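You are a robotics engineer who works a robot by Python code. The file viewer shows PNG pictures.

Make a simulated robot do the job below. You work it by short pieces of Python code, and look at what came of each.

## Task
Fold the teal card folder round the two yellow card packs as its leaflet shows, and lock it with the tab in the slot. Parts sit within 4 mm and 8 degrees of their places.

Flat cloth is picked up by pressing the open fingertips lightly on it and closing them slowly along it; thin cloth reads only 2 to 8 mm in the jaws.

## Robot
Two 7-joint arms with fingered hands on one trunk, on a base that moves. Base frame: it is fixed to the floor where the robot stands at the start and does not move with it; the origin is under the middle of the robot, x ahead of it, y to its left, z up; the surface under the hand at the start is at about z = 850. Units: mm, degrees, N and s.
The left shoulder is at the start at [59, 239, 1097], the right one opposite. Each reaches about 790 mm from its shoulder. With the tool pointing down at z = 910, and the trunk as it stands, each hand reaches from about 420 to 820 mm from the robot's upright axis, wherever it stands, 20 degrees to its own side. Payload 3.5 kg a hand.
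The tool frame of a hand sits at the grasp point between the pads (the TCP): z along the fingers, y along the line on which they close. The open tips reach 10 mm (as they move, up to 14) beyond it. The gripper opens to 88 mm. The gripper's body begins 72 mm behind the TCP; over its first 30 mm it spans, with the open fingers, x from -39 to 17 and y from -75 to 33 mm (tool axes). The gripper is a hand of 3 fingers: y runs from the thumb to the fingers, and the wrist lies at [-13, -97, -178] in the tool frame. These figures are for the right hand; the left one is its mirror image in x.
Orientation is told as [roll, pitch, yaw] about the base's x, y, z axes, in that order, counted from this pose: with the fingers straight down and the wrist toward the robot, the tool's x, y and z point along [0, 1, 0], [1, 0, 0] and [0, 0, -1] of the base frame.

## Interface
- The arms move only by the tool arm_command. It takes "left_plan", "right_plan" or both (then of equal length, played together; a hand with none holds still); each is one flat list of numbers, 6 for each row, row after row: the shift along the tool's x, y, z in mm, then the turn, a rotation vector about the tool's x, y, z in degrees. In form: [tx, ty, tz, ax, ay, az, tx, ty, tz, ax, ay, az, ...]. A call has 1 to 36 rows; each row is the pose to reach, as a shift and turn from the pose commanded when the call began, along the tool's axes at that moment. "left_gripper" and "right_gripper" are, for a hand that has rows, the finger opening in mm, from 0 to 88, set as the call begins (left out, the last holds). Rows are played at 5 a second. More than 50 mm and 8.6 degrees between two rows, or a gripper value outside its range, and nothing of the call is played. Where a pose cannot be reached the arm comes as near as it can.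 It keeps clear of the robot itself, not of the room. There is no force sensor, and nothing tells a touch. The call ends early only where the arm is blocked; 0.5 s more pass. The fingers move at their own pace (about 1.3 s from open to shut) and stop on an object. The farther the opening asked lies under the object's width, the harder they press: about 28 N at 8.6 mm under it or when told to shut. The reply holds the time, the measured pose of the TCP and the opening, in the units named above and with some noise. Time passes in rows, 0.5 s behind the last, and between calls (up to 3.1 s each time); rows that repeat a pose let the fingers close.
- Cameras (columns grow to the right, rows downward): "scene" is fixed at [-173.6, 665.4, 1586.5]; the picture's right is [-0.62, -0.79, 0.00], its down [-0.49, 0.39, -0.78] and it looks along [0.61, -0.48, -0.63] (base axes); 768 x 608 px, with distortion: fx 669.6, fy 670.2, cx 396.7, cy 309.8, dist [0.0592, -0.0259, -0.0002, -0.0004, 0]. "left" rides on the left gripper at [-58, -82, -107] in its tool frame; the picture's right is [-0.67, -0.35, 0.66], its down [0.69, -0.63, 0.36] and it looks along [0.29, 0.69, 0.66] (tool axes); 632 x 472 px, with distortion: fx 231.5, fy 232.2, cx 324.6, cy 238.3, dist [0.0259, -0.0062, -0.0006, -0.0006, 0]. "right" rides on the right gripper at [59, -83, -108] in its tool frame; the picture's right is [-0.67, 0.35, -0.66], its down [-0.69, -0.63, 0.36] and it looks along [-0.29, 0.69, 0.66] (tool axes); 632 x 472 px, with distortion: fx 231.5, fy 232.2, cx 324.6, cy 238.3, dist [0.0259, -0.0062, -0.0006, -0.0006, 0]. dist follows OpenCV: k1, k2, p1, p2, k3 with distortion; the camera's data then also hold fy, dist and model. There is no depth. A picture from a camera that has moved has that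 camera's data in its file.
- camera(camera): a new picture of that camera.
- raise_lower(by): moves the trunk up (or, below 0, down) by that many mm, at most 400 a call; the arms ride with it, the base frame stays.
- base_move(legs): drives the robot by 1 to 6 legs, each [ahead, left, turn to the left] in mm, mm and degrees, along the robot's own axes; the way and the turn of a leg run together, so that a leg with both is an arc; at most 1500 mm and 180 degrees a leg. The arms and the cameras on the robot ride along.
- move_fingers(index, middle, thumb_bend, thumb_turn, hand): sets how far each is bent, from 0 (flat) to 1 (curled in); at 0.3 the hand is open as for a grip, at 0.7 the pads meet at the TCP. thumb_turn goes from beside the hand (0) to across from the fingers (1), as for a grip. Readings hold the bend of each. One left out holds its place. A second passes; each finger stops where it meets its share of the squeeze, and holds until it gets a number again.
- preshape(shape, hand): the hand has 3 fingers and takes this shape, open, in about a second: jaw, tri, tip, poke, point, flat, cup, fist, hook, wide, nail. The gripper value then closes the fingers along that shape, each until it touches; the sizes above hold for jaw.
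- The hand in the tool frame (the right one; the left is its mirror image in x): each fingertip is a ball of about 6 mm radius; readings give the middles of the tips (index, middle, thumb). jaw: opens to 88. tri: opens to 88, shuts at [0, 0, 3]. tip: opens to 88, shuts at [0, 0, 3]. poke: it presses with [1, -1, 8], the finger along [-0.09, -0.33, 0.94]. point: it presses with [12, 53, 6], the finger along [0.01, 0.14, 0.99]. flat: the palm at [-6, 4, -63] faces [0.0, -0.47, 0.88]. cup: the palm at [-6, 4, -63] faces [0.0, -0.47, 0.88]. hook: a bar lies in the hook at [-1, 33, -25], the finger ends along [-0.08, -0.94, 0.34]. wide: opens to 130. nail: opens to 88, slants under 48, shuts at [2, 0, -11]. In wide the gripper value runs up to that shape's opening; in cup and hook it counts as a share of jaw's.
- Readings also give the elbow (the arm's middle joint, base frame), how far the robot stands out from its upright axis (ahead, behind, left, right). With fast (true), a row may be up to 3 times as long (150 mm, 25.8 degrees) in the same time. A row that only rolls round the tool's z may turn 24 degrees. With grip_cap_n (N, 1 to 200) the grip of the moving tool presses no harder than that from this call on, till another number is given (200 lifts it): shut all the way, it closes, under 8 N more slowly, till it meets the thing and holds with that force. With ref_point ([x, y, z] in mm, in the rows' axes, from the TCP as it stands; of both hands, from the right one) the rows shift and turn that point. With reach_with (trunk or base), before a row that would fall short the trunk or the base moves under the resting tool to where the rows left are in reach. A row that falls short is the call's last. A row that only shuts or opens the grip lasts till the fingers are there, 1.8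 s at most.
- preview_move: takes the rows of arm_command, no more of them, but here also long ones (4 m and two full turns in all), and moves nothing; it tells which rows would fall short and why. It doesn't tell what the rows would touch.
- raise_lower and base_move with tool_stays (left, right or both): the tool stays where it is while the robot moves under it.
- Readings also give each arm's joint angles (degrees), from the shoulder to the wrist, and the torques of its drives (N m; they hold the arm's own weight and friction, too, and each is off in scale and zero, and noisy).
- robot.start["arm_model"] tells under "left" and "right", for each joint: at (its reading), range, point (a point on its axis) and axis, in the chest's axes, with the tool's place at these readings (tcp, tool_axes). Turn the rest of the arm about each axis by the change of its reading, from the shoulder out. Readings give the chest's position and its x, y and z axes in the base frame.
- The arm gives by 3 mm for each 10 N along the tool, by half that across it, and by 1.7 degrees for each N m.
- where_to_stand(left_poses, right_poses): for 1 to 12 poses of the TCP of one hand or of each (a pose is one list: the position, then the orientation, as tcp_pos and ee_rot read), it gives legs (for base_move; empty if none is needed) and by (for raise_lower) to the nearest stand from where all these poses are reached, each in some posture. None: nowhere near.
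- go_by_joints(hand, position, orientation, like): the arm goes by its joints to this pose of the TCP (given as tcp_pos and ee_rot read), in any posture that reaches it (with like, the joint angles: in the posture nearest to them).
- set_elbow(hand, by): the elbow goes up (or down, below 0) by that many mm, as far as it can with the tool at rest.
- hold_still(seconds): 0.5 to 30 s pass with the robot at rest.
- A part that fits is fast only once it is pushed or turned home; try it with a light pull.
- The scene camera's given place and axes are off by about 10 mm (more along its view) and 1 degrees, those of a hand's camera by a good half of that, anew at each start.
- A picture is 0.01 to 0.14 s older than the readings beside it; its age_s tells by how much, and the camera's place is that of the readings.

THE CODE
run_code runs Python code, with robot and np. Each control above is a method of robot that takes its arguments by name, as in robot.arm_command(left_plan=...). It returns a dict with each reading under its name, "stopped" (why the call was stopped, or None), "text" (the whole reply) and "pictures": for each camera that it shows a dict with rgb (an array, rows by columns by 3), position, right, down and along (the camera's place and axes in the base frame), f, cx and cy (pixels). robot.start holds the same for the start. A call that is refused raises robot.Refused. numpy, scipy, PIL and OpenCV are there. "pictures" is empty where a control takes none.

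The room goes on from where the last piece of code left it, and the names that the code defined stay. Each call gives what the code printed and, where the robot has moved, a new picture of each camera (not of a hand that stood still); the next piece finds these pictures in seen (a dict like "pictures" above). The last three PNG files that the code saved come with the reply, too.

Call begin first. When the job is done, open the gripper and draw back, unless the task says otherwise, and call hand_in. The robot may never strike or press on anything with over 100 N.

Request:
begin()

```text
The code runs in /workdir/runs/start0.
time_s: 0.0
left_tcp_pos: [327.0, 455.5, 1071.1]
left_ee_rot: [-0.1, 0.0, -0.1]
left_finger_gap: 87.6
left_shape: jaw
left_bend: [0.3, 0.3, 0.3, 0.97]
left_fingertips: [[-5.8, 48.8, 1.7], [8.7, 50.2, 3.2], [0.1, -50.0, 0.6]]
left_joint angles: [-38.1, 79.3, 82.3, 124.9, 128.5, -101.5, 50.8]
left_joint torques: [0.33, 6.68, 4.42, -0.57, -0.1, 0.25, -0.02]
left_elbow: [-10.6, 534.2, 1105.3]
right_tcp_pos: [340.4, 44.9, 1133.9]
right_ee_rot: [0.1, 0.1, 0.0]
right_finger_gap: 87.6
right_shape: jaw
right_bend: [0.3, 0.3, 0.3, 0.97]
right_fingertips: [[4.6, 48.9, 2.0], [-8.6, 49.7, 3.0], [-0.2, -49.9, 1.5]]
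right_joint angles: [142.7, 40.4, -73.3, 116.9, -118.3, 114.3, -109.4]
right_joint torques: [7.54, 4.5, 4.13, -4.11, -0.32, -0.08, -0.01]
right_elbow: [305.7, -248.9, 1331.8]
trunk travel left (down, up): [-177.0, 277.0]
robot x, y, heading: [-2.1, 2.9, 0.2]
stands out: [404.0, 230.0, 600.0, 310.0]
chest position: [31.9, 1.6, 1096.7]
chest axes: [[0.979, -0.0004, -0.2039], [0.0, 1.0, -0.0018], [0.2039, 0.0017, 0.979]]
at 0 s; pictures: scene, right, left
```

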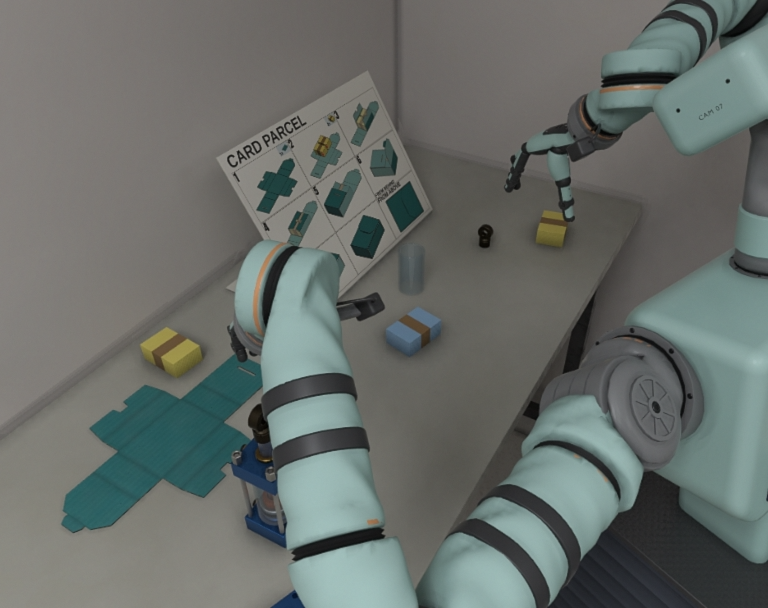

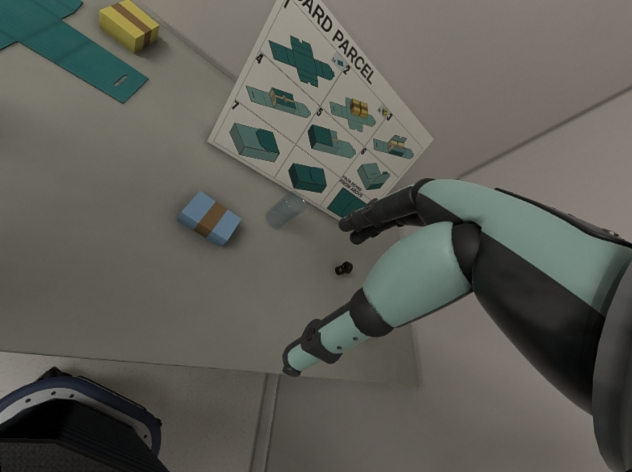

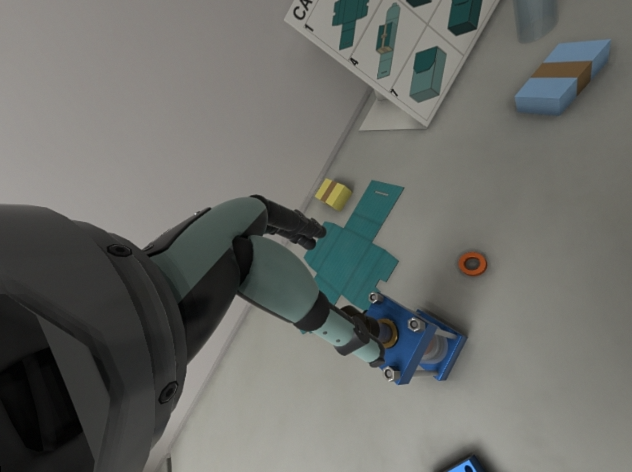

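```python
import numpy as np, cv2, json
from PIL import Image
s=robot.start
print({k:(v if k not in('pictures','text','arm_model') else '...') for k,v in s.items()})
print(json.dumps(s['arm_model'])[:3000])
for k,p in s['pictures'].items():
    print(k,{kk:(vv if kk!='rgb' else vv.shape) for kk,vv in p.items()})
def crop(img,x0,y0,x1,y1,sc,name):
    im=Image.fromarray(img[y0:y1,x0:x1]).resize((int((x1-x0)*sc),int((y1-y0)*sc)),Image.LANCZOS); im.save(name)
P=s['pictures']
crop(P['scene']['rgb'],200,60,450,320,4,'a.png')
crop(P['right']['rgb'],195,0,445,240,4,'b.png')
crop(P['scene']['rgb'],50,310,300,560,4,'c.png')
```

```text
{'stopped': None, 'text': '...', 'time_s': 0.0, 'left_tcp_pos': [327.0, 455.5, 1071.1], 'left_ee_rot': [-0.1, 0.0, -0.1], 'left_finger_gap': 87.6, 'left_shape': 'jaw', 'left_bend': [0.3, 0.3, 0.3, 0.97], 'left_fingertips': [[-5.8, 48.8, 1.7], [8.7, 50.2, 3.2], [0.1, -50.0, 0.6]], 'left_joint angles': [-38.1, 79.3, 82.3, 124.9, 128.5, -101.5, 50.8], 'left_joint torques': [0.33, 6.68, 4.42, -0.57, -0.1, 0.25, -0.02], 'left_elbow': [-10.6, 534.2, 1105.3], 'right_tcp_pos': [340.4, 44.9, 1133.9], 'right_ee_rot': [0.1, 0.1, 0.0], 'right_finger_gap': 87.6, 'right_shape': 'jaw', 'right_bend': [0.3, 0.3, 0.3, 0.97], 'right_fingertips': [[4.6, 48.9, 2.0], [-8.6, 49.7, 3.0], [-0.2, -49.9, 1.5]], 'right_joint angles': [142.7, 40.4, -73.3, 116.9, -118.3, 114.3, -109.4], 'right_joint torques': [7.54, 4.5, 4.13, -4.11, -0.32, -0.08, -0.01], 'right_elbow': [305.7, -248.9, 1331.8], 'trunk travel left (down, up)': [-177.0, 277.0], 'robot x, y, heading': [-2.1, 2.9, 0.2], 'stands out': [404.0, 230.0, 600.0, 310.0], 'chest position': [31.9, 1.6, 1096.7], 'chest axes': [[0.979, -0.0004, -0.2039], [0.0, 1.0, -0.0018], [0.2039, 0.0017, 0.979]], 'pictures': '...', 'arm_model':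 '...'}
{"left": {"at": [-38.1, 79.34, 82.29, 124.94, 128.49, -101.49, 50.79], "range": [[-66.0, 170.0], [-23.0, 147.0], [-147.0, 147.0], [2.0, 144.0], [-164.0, 164.0], [-164.0, 164.0], [-172.0, 172.0]], "point": [[37.4, 171.1, 1.1], [25.1, 237.2, 5.3], [-1.0, 323.3, -2.8], [-43.2, 531.9, -0.8], [24.1, 528.5, 67.5], [158.9, 464.1, 191.9], [200.3, 464.1, 155.7]], "axis": [[0.001, -0.9548, -0.2972], [0.7881, 0.1836, -0.5875], [0.2884, -0.9534, 0.0889], [0.7081, 0.1499, -0.6901], [-0.6935, 0.3313, -0.6397], [-0.8185, -0.5464, -0.1776], [-0.753, -0.0014, 0.6581]], "slides": [false, false, false, false, false, false, false], "tcp": [290.3, 451.7, 37.7], "tool_axes": [[0.0006, 1.0, 0.0028], [0.9787, -0.0011, 0.2053], [0.2053, 0.0026, -0.9787]]}, "right": {"at": [142.67, 40.36, -73.28, 116.88, -118.31, 114.33, -109.42], "range": [[-66.0, 170.0], [-23.0, 147.0], [-147.0, 147.0], [2.0, 144.0], [-164.0, 164.0], [-164.0, 164.0], [-172.0, 172.0]], "point": [[37.5, -174.9, 0.5], [49.5, -231.8, 34.6], [99.7, -246.4, 108.3], [216.9, -252.0, 285.8], [208.1, -156.6, 291.5], [159.1, 27.6, 253.5], [200.4, 27.8, 217.3]], "axis": [[-0.0003, -0.9558, 0.2939], [0.7965, -0.1779, -0.5779], [0.5558, -0.161, 0.8156], [-0.8313, -0.109, 0.545], [-0.2523, 0.9478, -0.1953], [-0.1623, 0.2902, -0.9431], [0.7521, 0.0023, -0.6591]], "slides": [false, false, false, false, false, false, false], "tcp": [290.2, 40.8, 99.2], "tool_axes": [[-0.0008, 1.0, 0.0026], [0.979, 0.0003, 0.204], [0.204, 0.0027, -0.979]]}}
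scene {'position': array([-173.6,  665.4, 1586.5]), 'right': array([-0.6184, -0.7858,  0.    ]), 'down': array([-0.4948,  0.3894, -0.7769]), 'along': array([ 0.6105, -0.4805, -0.6296]), 'f': 669.6, 'cx': 396.7, 'cy': 309.8, 'fy': 670.2, 'dist': array([ 0.0592, -0.0259, -0.0002, -0.0004,  0.    ]), 'model': 'radial', 'age_s': 0.065, 'rgb': (608, 768, 3)}
right {'position': array([ 257.1,  104. , 1239.6]), 'right': array([ 0.3511, -0.6692,  0.6549]), 'down': array([-0.6297, -0.6863, -0.3637]), 'along': array([ 0.693 , -0.2847, -0.6624]), 'f': 231.5, 'cx': 324.6, 'cy': 238.3, 'fy': 232.2, 'dist': array([ 0.0259, -0.0062, -0.0006, -0.0006,  0.    ]), 'model': 'radial', 'age_s': 0.03, 'rgb': (472, 632, 3)}
left {'position': array([ 245.1,  398.6, 1178.4]), 'right': array([-0.3496, -0.6698, -0.6551]), 'down': array([-0.6291,  0.686 , -0.3657]), 'along': array([ 0.6943,  0.2842, -0.6612]), 'f': 231.5, 'cx': 324.6, 'cy': 238.3, 'fy': 232.2, 'dist': array([ 0.0259, -0.0062, -0.0006, -0.0006,  0.    ]), 'model': 'radial', 'age_s': 0.05, 'rgb': (472, 632, 3)}
at 0 s; pictures: a.png, b.png, c.png
```

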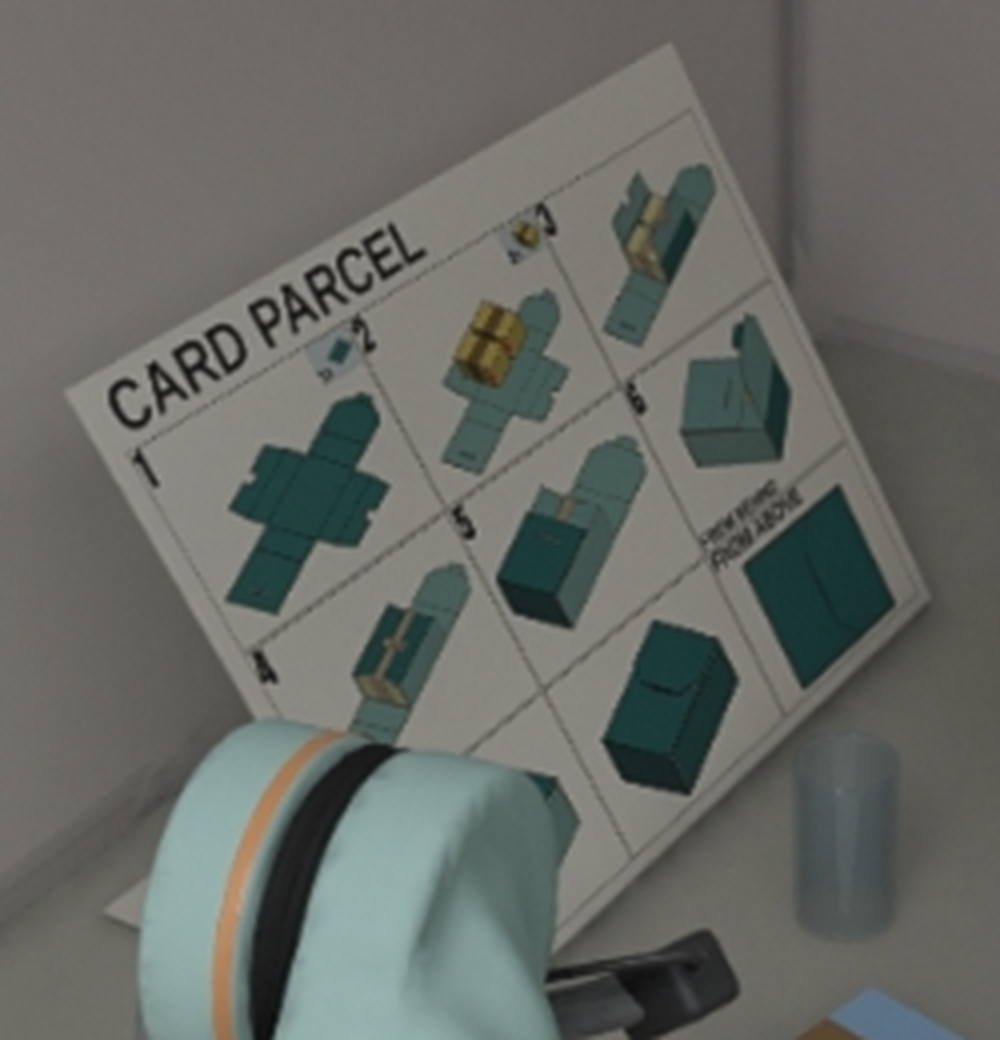

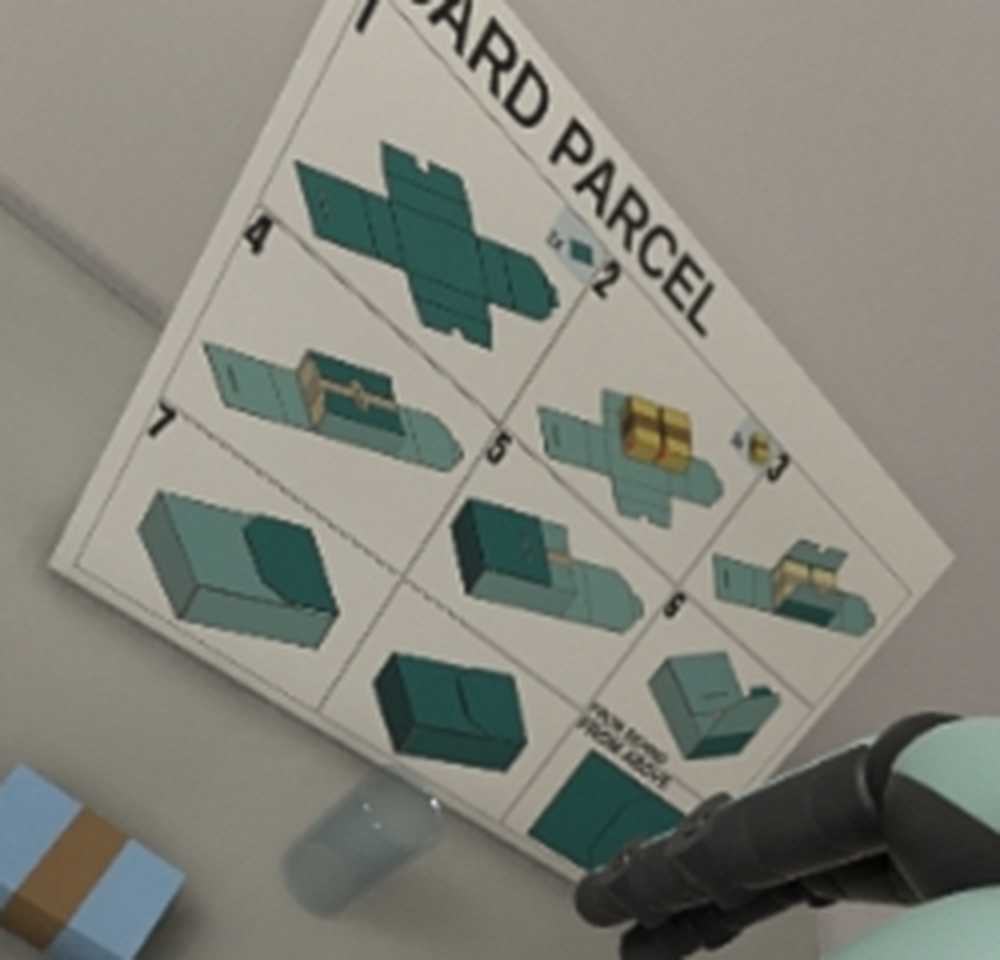

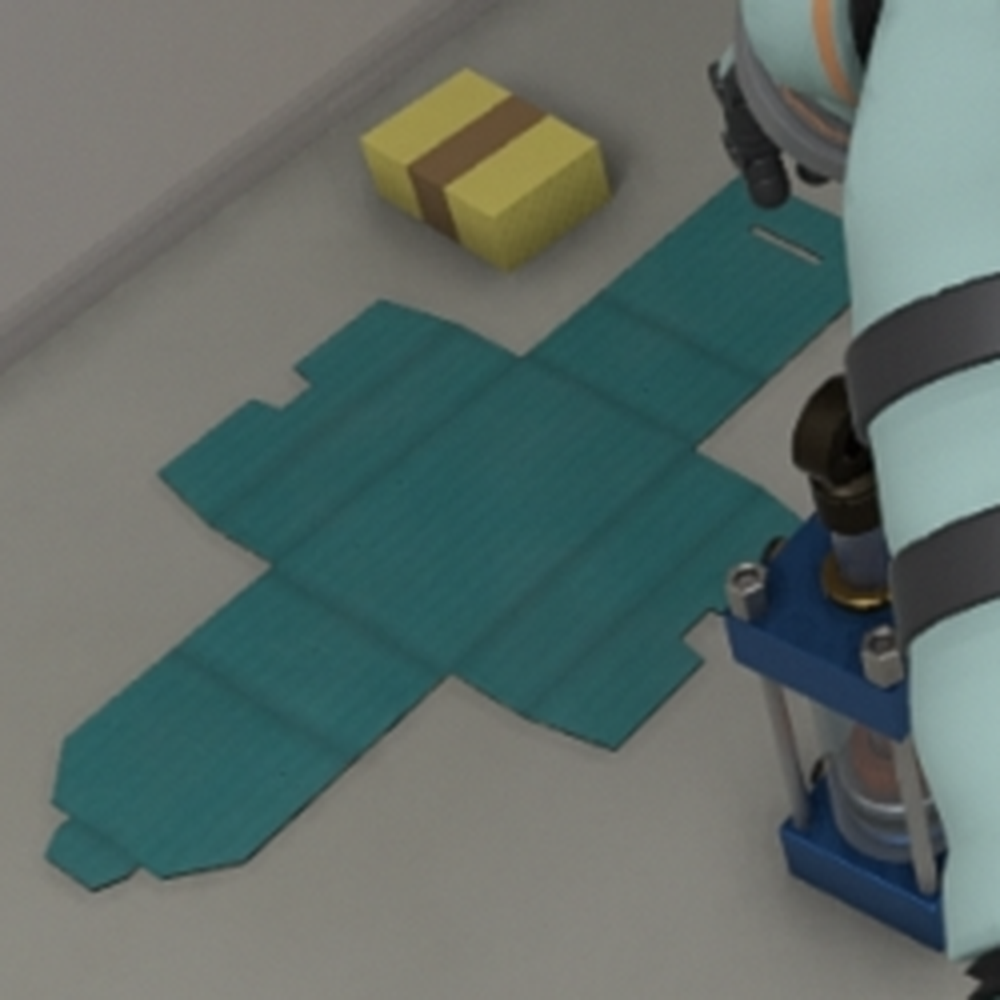

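```python
from scipy.spatial.transform import Rotation as Rot
def K_(p): return np.array([[p['f'],0,p['cx']],[0,p.get('fy',p['f']),p['cy']],[0,0,1.]])
def Rc(p): return np.array([p['right'],p['down'],p['along']],float)
def ray(p,uv):
    uv=np.array(uv,float).reshape(-1,1,2)
    n=cv2.undistortPoints(uv,K_(p),np.array(p['dist'],float)).reshape(-1,2)
    d=np.c_[n,np.ones(len(n))]@Rc(p)
    return d/np.linalg.norm(d,axis=1,keepdims=True)
def onz(p,uv,z=850):
    d=ray(p,uv); o=np.array(p['position'],float)
    t=(z-o[2])/d[:,2]
    return o+d*t[:,None]
def proj(p,X):
    X=np.array(X,float).reshape(-1,3)
    c=(X-np.array(p['position']))@Rc(p).T
    uv,_=cv2.projectPoints(c,np.zeros(3),np.zeros(3),K_(p),np.array(p['dist'],float))
    return uv.reshape(-1,2)
def tri(obs):
    A=np.zeros((3,3));b=np.zeros(3)
    for p,uv in obs:
        d=ray(p,uv)[0];M=np.eye(3)-np.outer(d,d);A+=M;b+=M@np.array(p['position'])
    X=np.linalg.solve(A,b)
    return X,[np.round(proj(p,X)[0]-np.array(uv),1) for p,uv in obs]
R0=np.array([[0,1,0],[1,0,0],[0,0,-1.]]).T
def rpy2R(r): return Rot.from_euler('xyz',r,degrees=True).as_matrix()@R0
def R2rpy(R): return Rot.from_matrix(R@R0.T).as_euler('xyz',degrees=True)
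def topview(p,x0,x1,y0,y1,z=850,sc=2,grid=50,name=None):
    # picture: up = +x, left = +y
    H=int((x1-x0)*sc);W=int((y1-y0)*sc)
    xs=x1-(np.arange(H)+.5)/sc; ys=y1-(np.arange(W)+.5)/sc
    X,Y=np.meshgrid(xs,ys,indexing='ij')
    P3=np.stack([X,Y,np.full_like(X,z)],-1).reshape(-1,3)
    c=(P3-np.array(p['position']))@Rc(p).T
    zc=np.maximum(c[:,2],1e-3);a=c[:,0]/zc;b=c[:,1]/zc
    k1,k2,p1,p2,k3=p['dist'];r2=np.minimum(a*a+b*b,4.5)
    f=1+k1*r2+k2*r2*r2
    u=(a*f+2*p1*a*b+p2*(r2+2*a*a))*p['f']+p['cx']; v=(b*f+p1*(r2+2*b*b)+2*p2*a*b)*p['fy']+p['cy']
    u[c[:,2]<1]=-1
    im=cv2.remap(p['rgb'],u.reshape(H,W).astype(np.float32),v.reshape(H,W).astype(np.float32),cv2.INTER_CUBIC)
    if grid:
        ov=im.copy()
        for gx in np.arange(np.ceil(x0/grid)*grid,x1,grid):
            r=int((x1-gx)*sc);cv2.line(ov,(0,r),(W,r),(255,255,255),1);cv2.putText(im,str(int(gx)),(2,r-2),0,0.4,(255,255,0),1);cv2.putText(ov,str(int(gx)),(2,r-2),0,0.4,(255,255,0),1)
        for gy in np.arange(np.ceil(y0/grid)*grid,y1,grid):
            r=int((y1-gy)*sc);cv2.line(ov,(r,0),(r,H),(255,255,255),1);cv2.putText(im,str(int(gy)),(r+2,12),0,0.4,(255,255,0),1);cv2.putText(ov,str(int(gy)),(r+2,12),0,0.4,(255,255,0),1)
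        im=cv2.addWeighted(im,0.75,ov,0.25,0)
    if name: Image.fromarray(im).save(name)
    return im
topview(P['scene'],150,950,-500,950,sc=0.9,grid=100,name='a.png')
topview(P['left'],150,950,-200,950,sc=1,grid=100,name='b.png')
topview(P['right'],150,950,-500,750,sc=1,grid=100,name='c.png')
```

```text
at 0 s; pictures: a.png, b.png, c.png
```

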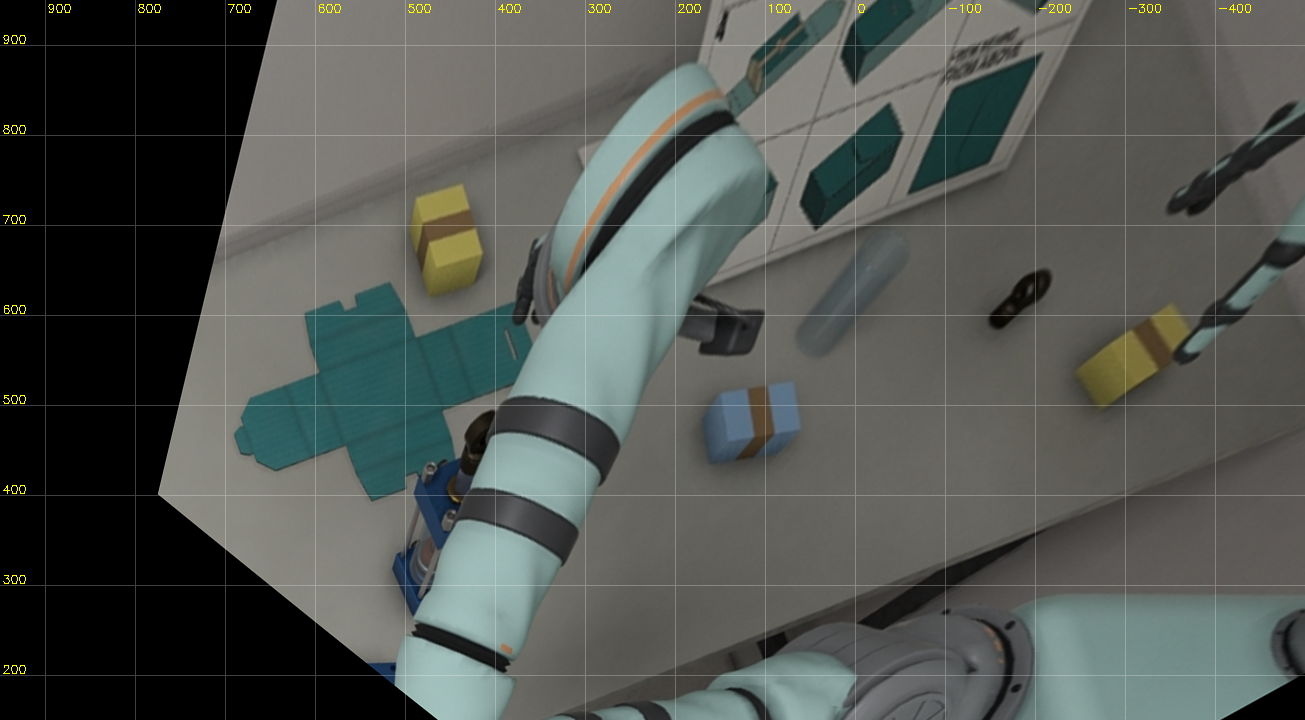

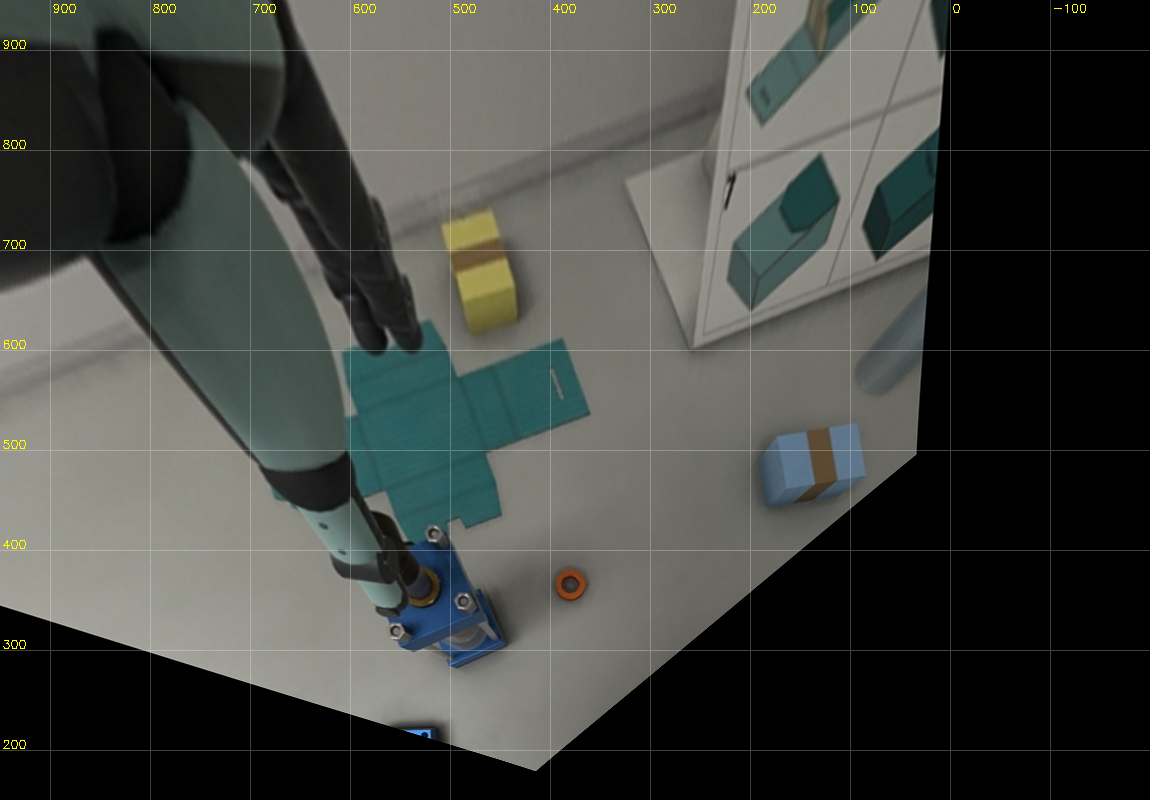

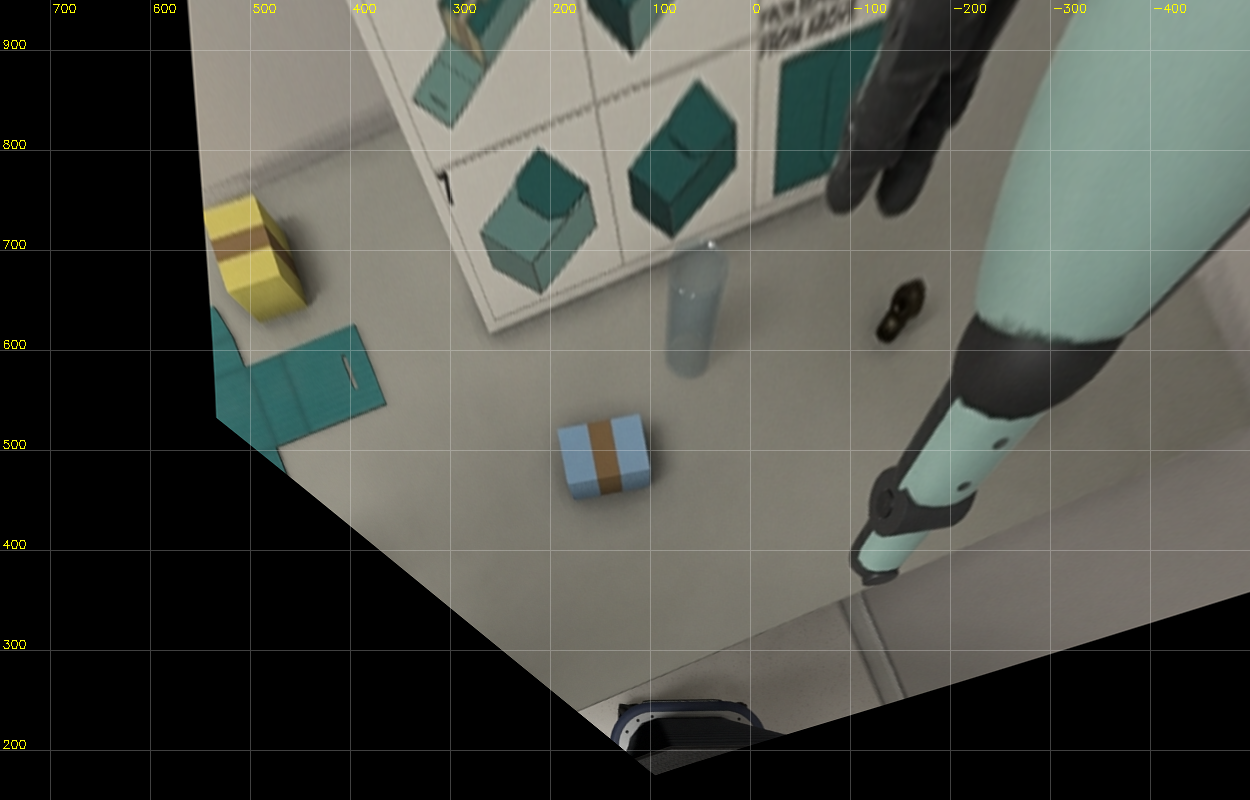

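```python
S,Rr,L=P['scene'],P['right'],P['left']
print('leaflet BL',tri([(Rr,(207.5,141.5)),(L,(427,127))]))
print('leaflet TR',tri([(Rr,(433.5,139)),(S,(367.5,70.5))]))
print('leaflet TL',tri([(L,(284,20)),(S,(216.5,157.5))]))
print('leaflet BR',onz(S,[(432.5,209.5)]))
print('slot corner',tri([(Rr,(124,103)),(L,(405,187))]))
print('slot corner2',tri([(Rr,(149,80)),(L,(372,180))]))
crop(L['rgb'],280,160,520,400,4,'a.png')
crop(S['rgb'],200,380,360,608,4,'b.png')
crop(S['rgb'],460,180,620,280,6,'c.png')
```

```text
leaflet BL (array([609.19605837, 255.82102174, 850.30899508]), [array([-1.8,  2.4]), array([-2.6, -1.9])])
leaflet TR (array([ 834.69671051,  -56.67919731, 1141.0864831 ]), [array([ 3.4, -0.5]), array([-1.3,  3.6])])
leaflet TL (array([ 758.76797005,  298.87042464, 1103.12928656]), [array([  0.8, -10. ]), array([-5.2,  5.3])])
leaflet BR [[ 760.69631562 -167.39115614  850.        ]]
slot corner (array([539.6344229 , 359.1100505 , 852.29381953]), [array([-2.1,  2.6]), array([-2.5, -1.8])])
slot corner2 (array([616.00384016, 387.87088539, 850.84984677]), [array([-1.6,  2.4]), array([-2. , -1.5])])
at 0 s; pictures: a.png, b.png, c.png
```

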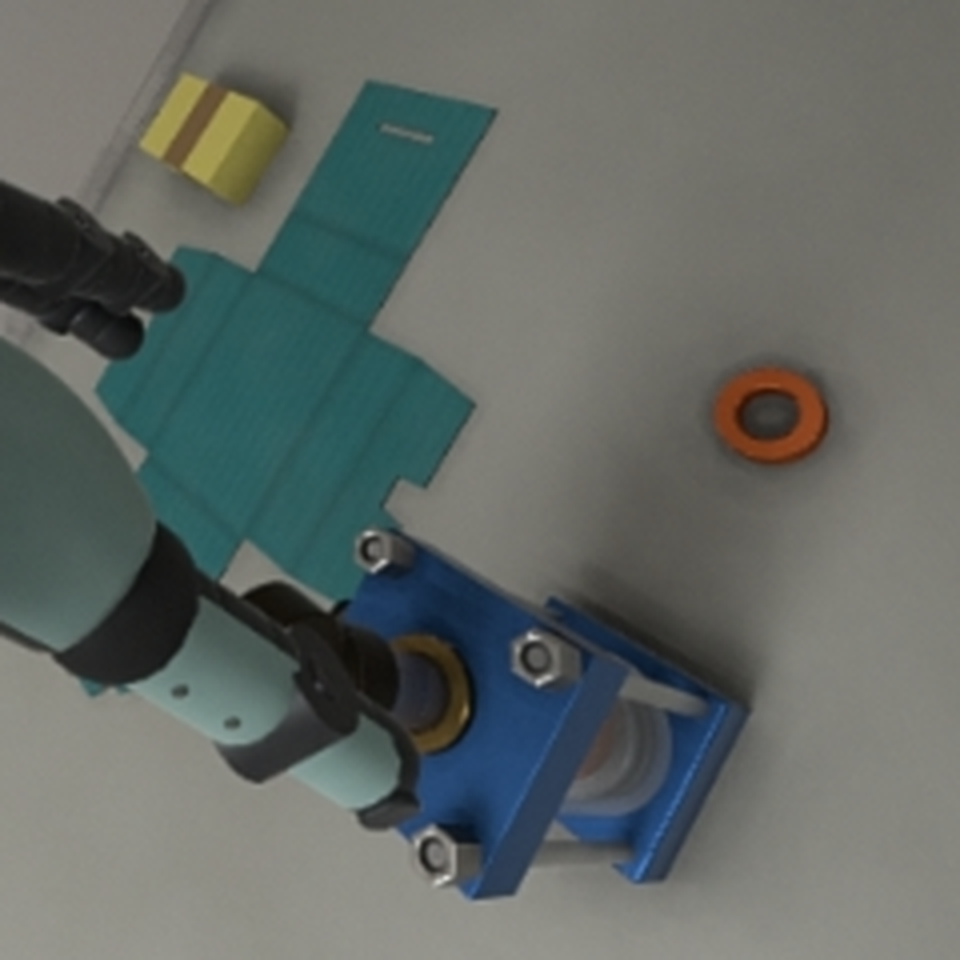

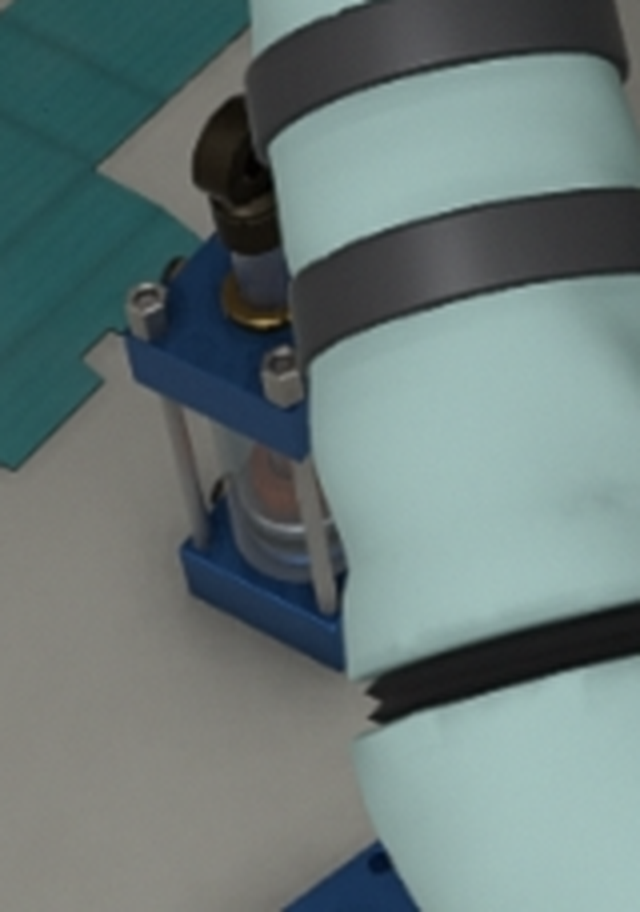

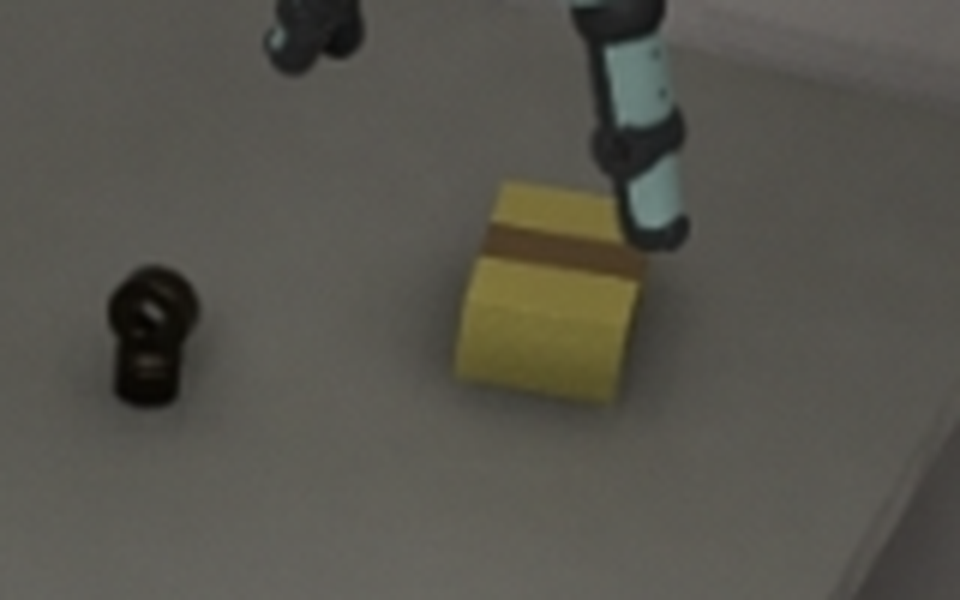

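```python
from scipy.spatial.transform import Slerp
last=dict(robot.start)
cmd={}
def sync(h=None):
    for hh in ([h] if h else ['left','right']):
        cmd[hh]=(np.array(last[hh+'_tcp_pos'],float),rpy2R(last[hh+'_ee_rot']))
sync()
pics=dict(robot.start['pictures'])
def upd(r):
    for k,v in r.items():
        if k not in('pictures',): last[k]=v
    if r.get('pictures'): pics.update(r['pictures'])
    return r
def st(h=None):
    for hh in ([h] if h else ['left','right']):
        print(hh,last[hh+'_tcp_pos'],last[hh+'_ee_rot'],'gap',last[hh+'_finger_gap'],'j',last[hh+'_joint angles'],'elb',last[hh+'_elbow'])
def asR(o): 
    o=np.array(o,float); return o if o.shape==(3,3) else rpy2R(o)
def interp(p0,Ra,p1,Rb,step=30,astep=7,n=None):
    ang=np.degrees(Rot.from_matrix(Ra.T@Rb).magnitude())
    if n is None: n=max(1,int(np.ceil(max(np.linalg.norm(p1-p0)/step,ang/astep))))
    sl=Slerp([0,1],Rot.from_matrix([Ra,Rb]))
    return [(p0+(p1-p0)*k/n,sl(k/n).as_matrix()) for k in range(1,n+1)]
def path(h,wps,step=30,astep=7):
    p,R=cmd[h];out=[]
    for w in wps:
        q=np.array(w[0],float);Q=R if w[1] is None else asR(w[1])
        out+=interp(p,R,q,Q,w[2] if len(w)>2 else step,astep);p,R=q,Q
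    return out
def rows(h,poses):
    p,R=cmd[h];o=[]
    for q,Q in poses: o+=list(R.T@(q-p))+list(np.degrees(Rot.from_matrix(R.T@Q).as_rotvec()))
    return [float(x) for x in o]
def play(plans,grip={},quiet=False,**kw):
    n=max(len(v) for v in plans.values())
    plans={h:list(v)+[v[-1]]*(n-len(v)) for h,v in plans.items()}
    for i in range(0,n,36):
        a=dict(kw)
        for h,v in plans.items():
            a[h+'_plan']=rows(h,v[i:i+36])
            if h in grip and i==0 and grip[h] is not None: a[h+'_gripper']=grip[h]
        r=upd(robot.arm_command(**a))
        for h,v in plans.items(): cmd[h]=v[i:i+36][-1]
        if r['stopped']:
            print('STOPPED',r['stopped']); print(r['text'][:600])
            for h in plans: sync(h)
            return r
    if not quiet:
        for h in plans:
            e=np.array(r[h+'_tcp_pos'])-cmd[h][0]
            ea=np.degrees(Rot.from_matrix(rpy2R(r[h+'_ee_rot'])@cmd[h][1].T).as_rotvec())
            print(h,'at',r[h+'_tcp_pos'],r[h+'_ee_rot'],'err',e.round(1),ea.round(1),'gap',r[h+'_finger_gap'],'t',r['time_s'])
    return r
def go(h,wps,grip=None,step=30,astep=7,**kw):
    return play({h:path(h,wps,step,astep)},{h:grip},**kw)
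def prev(h,wps):
    p,R=cmd[h];ps=[]
    for w in wps:
        R=R if w[1] is None else asR(w[1]); ps.append((np.array(w[0],float),R))
    r=robot.preview_move(**{h+'_plan':rows(h,ps)}); print(r['text']); return r
def cam(c):
    r=robot.camera(camera=c); upd(r); return r['pictures'][c]
prev('right',[([560,20,1080],[0,0,40])])
```

```text
every row is in reach
right fingertips at the last pose, as now bent (base frame): [[593.0, 54.0, 1079.0], [603.0, 44.0, 1078.0], [520.0, -13.0, 1080.0]]
at 0 s; pictures: scene
```

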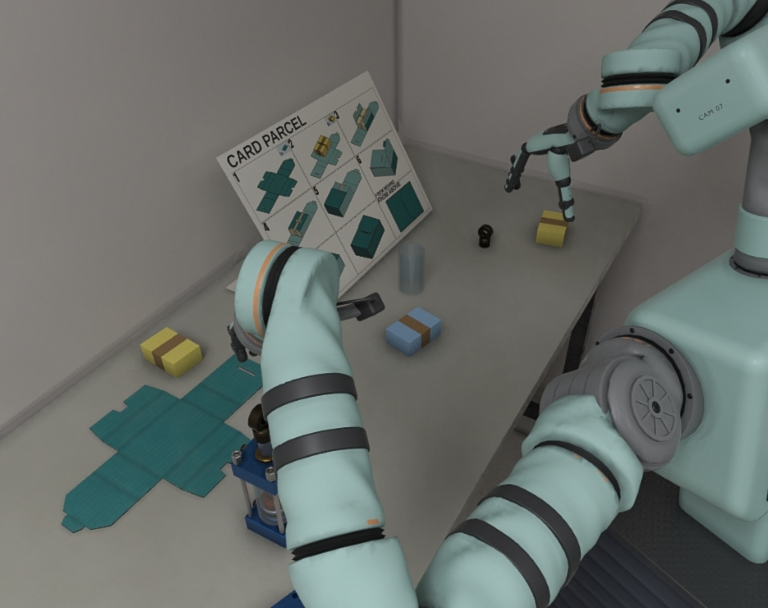

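```python
r=upd(robot.preshape(shape='fist',hand='right')); print(r['text'])
go('right',[([640,30,1070],[0,0,35])])
def leafview(p,name,sc=2.4):
    O=np.array([609,256,850.]);u=np.array([0.37,-0.93,0]);u/=np.linalg.norm(u)
    nn=np.array([0.93,0.37,0]);v=nn*np.sin(np.radians(31))+np.array([0,0,1])*np.cos(np.radians(31))
    return planeview(p,O+v*370-u*20,u,-v,460,390,sc,name)
def planeview(p,O,u,v,w,h,sc,name=None):
    W=int(w*sc);H=int(h*sc)
    a_,b_=np.meshgrid((np.arange(W)+.5)/sc,(np.arange(H)+.5)/sc)
    P3=(np.array(O)+a_[...,None]*np.array(u)+b_[...,None]*np.array(v)).reshape(-1,3)
    c=(P3-np.array(p['position']))@Rc(p).T
    zc=np.maximum(c[:,2],1e-3);a=c[:,0]/zc;b=c[:,1]/zc
    k1,k2,p1,p2,k3=p['dist'];r2=np.minimum(a*a+b*b,4.5)
    f=1+k1*r2+k2*r2*r2
    uu=(a*f+2*p1*a*b+p2*(r2+2*a*a))*p['f']+p['cx']; vv=(b*f+p1*(r2+2*b*b)+2*p2*a*b)*p['fy']+p['cy']
    uu[c[:,2]<1]=-1
    im=cv2.remap(p['rgb'],uu.reshape(H,W).astype(np.float32),vv.reshape(H,W).astype(np.float32),cv2.INTER_CUBIC)
    if name: Image.fromarray(im).save(name)
    return im
_=leafview(cam('right'),'a.png')
```

```text
time_s: 1.6
left_tcp_pos: [326.9, 455.0, 1071.3]
left_ee_rot: [-0.1, 0.1, -0.1]
left_finger_gap: 87.6
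left_shape: jaw
left_bend: [0.3, 0.3, 0.3, 0.97]
left_fingertips: [[-5.8, 48.8, 1.7], [8.7, 50.2, 3.2], [0.1, -50.0, 0.6]]
left_joint angles: [-38.1, 79.4, 82.3, 124.9, 128.6, -101.5, 50.9]
left_joint torques: [0.25, 6.7, 4.42, -0.71, -0.09, 0.27, -0.04]
left_elbow: [-7.1, 533.9, 1104.5]
right_tcp_pos: [340.3, 44.5, 1133.5]
right_ee_rot: [0.0, 0.2, 0.0]
right_finger_gap: 0.0
right_shape: fist
right_bend: [0.97, 0.96, 0.89, 0.67]
right_fingertips: [[5.0, -5.3, -44.6], [-7.5, -7.3, -43.5], [17.1, 18.4, -17.1]]
right_joint angles: [142.6, 40.4, -73.3, 116.9, -118.3, 114.3, -109.4]
right_joint torques: [7.34, 4.7, 4.15, -4.2, -0.3, -0.11, -0.01]
right_elbow: [305.7, -248.9, 1331.8]
trunk travel left (down, up): [-177.0, 277.0]
robot x, y, heading: [-2.1, 2.9, 0.2]
stands out: [391.0, 230.0, 601.0, 310.0]
chest position: [31.9, 1.6, 1096.7]
chest axes: [[0.979, -0.0004, -0.2039], [0.0, 1.0, -0.0018], [0.2039, 0.0017, 0.979]]
right at [631.7, 28.7, 1070.5] [-0.2, 0.0, 33.9] err [-8.3 -1.3  0.5] [-0.2 -0.1 -1.1] gap 0.0 t 4.5
at 4 s; pictures: scene, right, a.png
```

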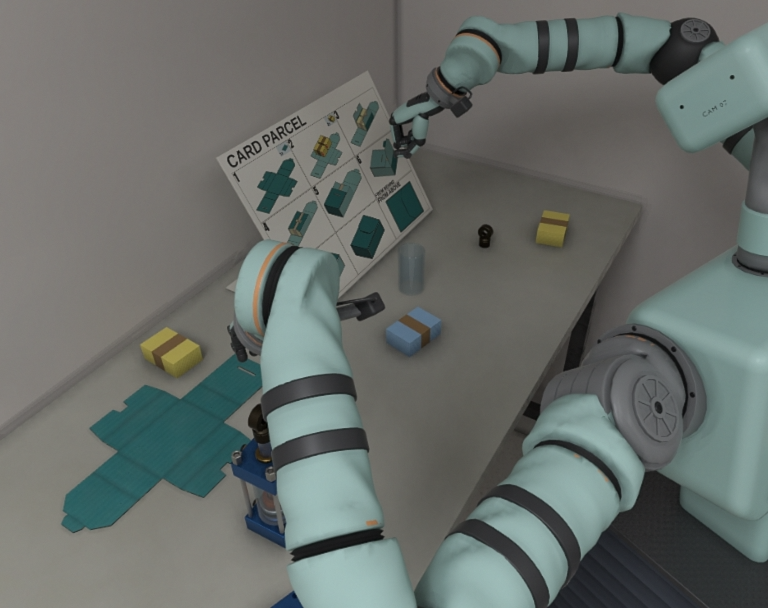

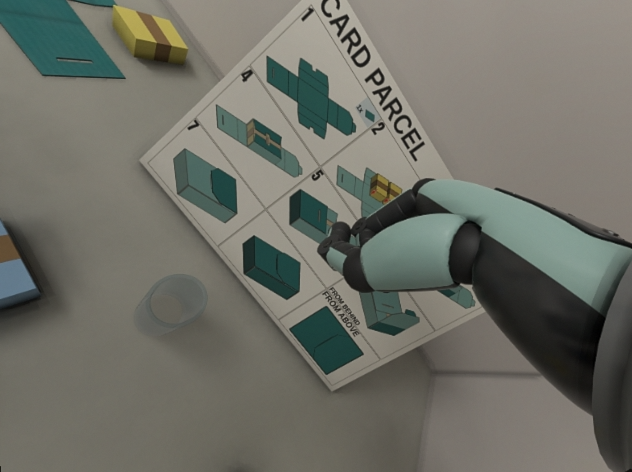

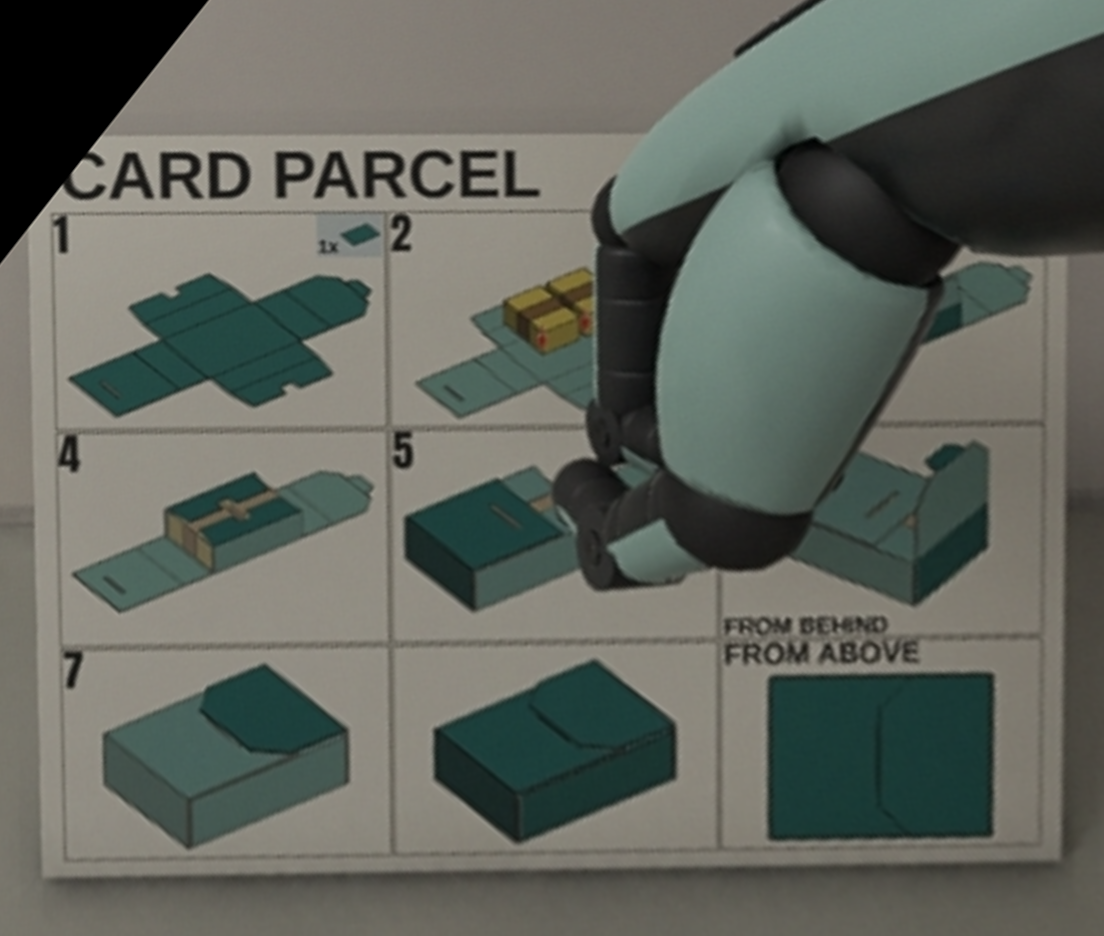

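```python
r=upd(robot.hold_still(seconds=0.5)); st('right')
go('right',[([680,-130,1080],[0,0,30])])
upd(robot.hold_still(seconds=0.5)); st('right')
p=cam('right')
im=leafview(p,None,4)
Image.fromarray(im[330:1100,600:1800]).save('a.png')
```

```text
right [630.4, 28.7, 1072.0] [-0.3, -0.1, 33.9] gap 0.0 j [124.9, 36.7, -95.3, 68.1, -91.5, 61.8, -171.7] elb [360.6, -256.1, 1250.3]
right at [631.7, 17.4, 1074.4] [-0.3, 0.1, 33.4] err [-48.3 147.4  -5.6] [-0.3 -0.1  3.4] gap 0.0 t 6.3
right [631.8, 17.4, 1074.2] [-0.2, 0.1, 33.4] gap 0.0 j [125.7, 38.1, -97.7, 69.0, -89.0, 60.4, -172.1] elb [360.4, -259.6, 1257.7]
at 7 s; pictures: scene, right, a.png
```

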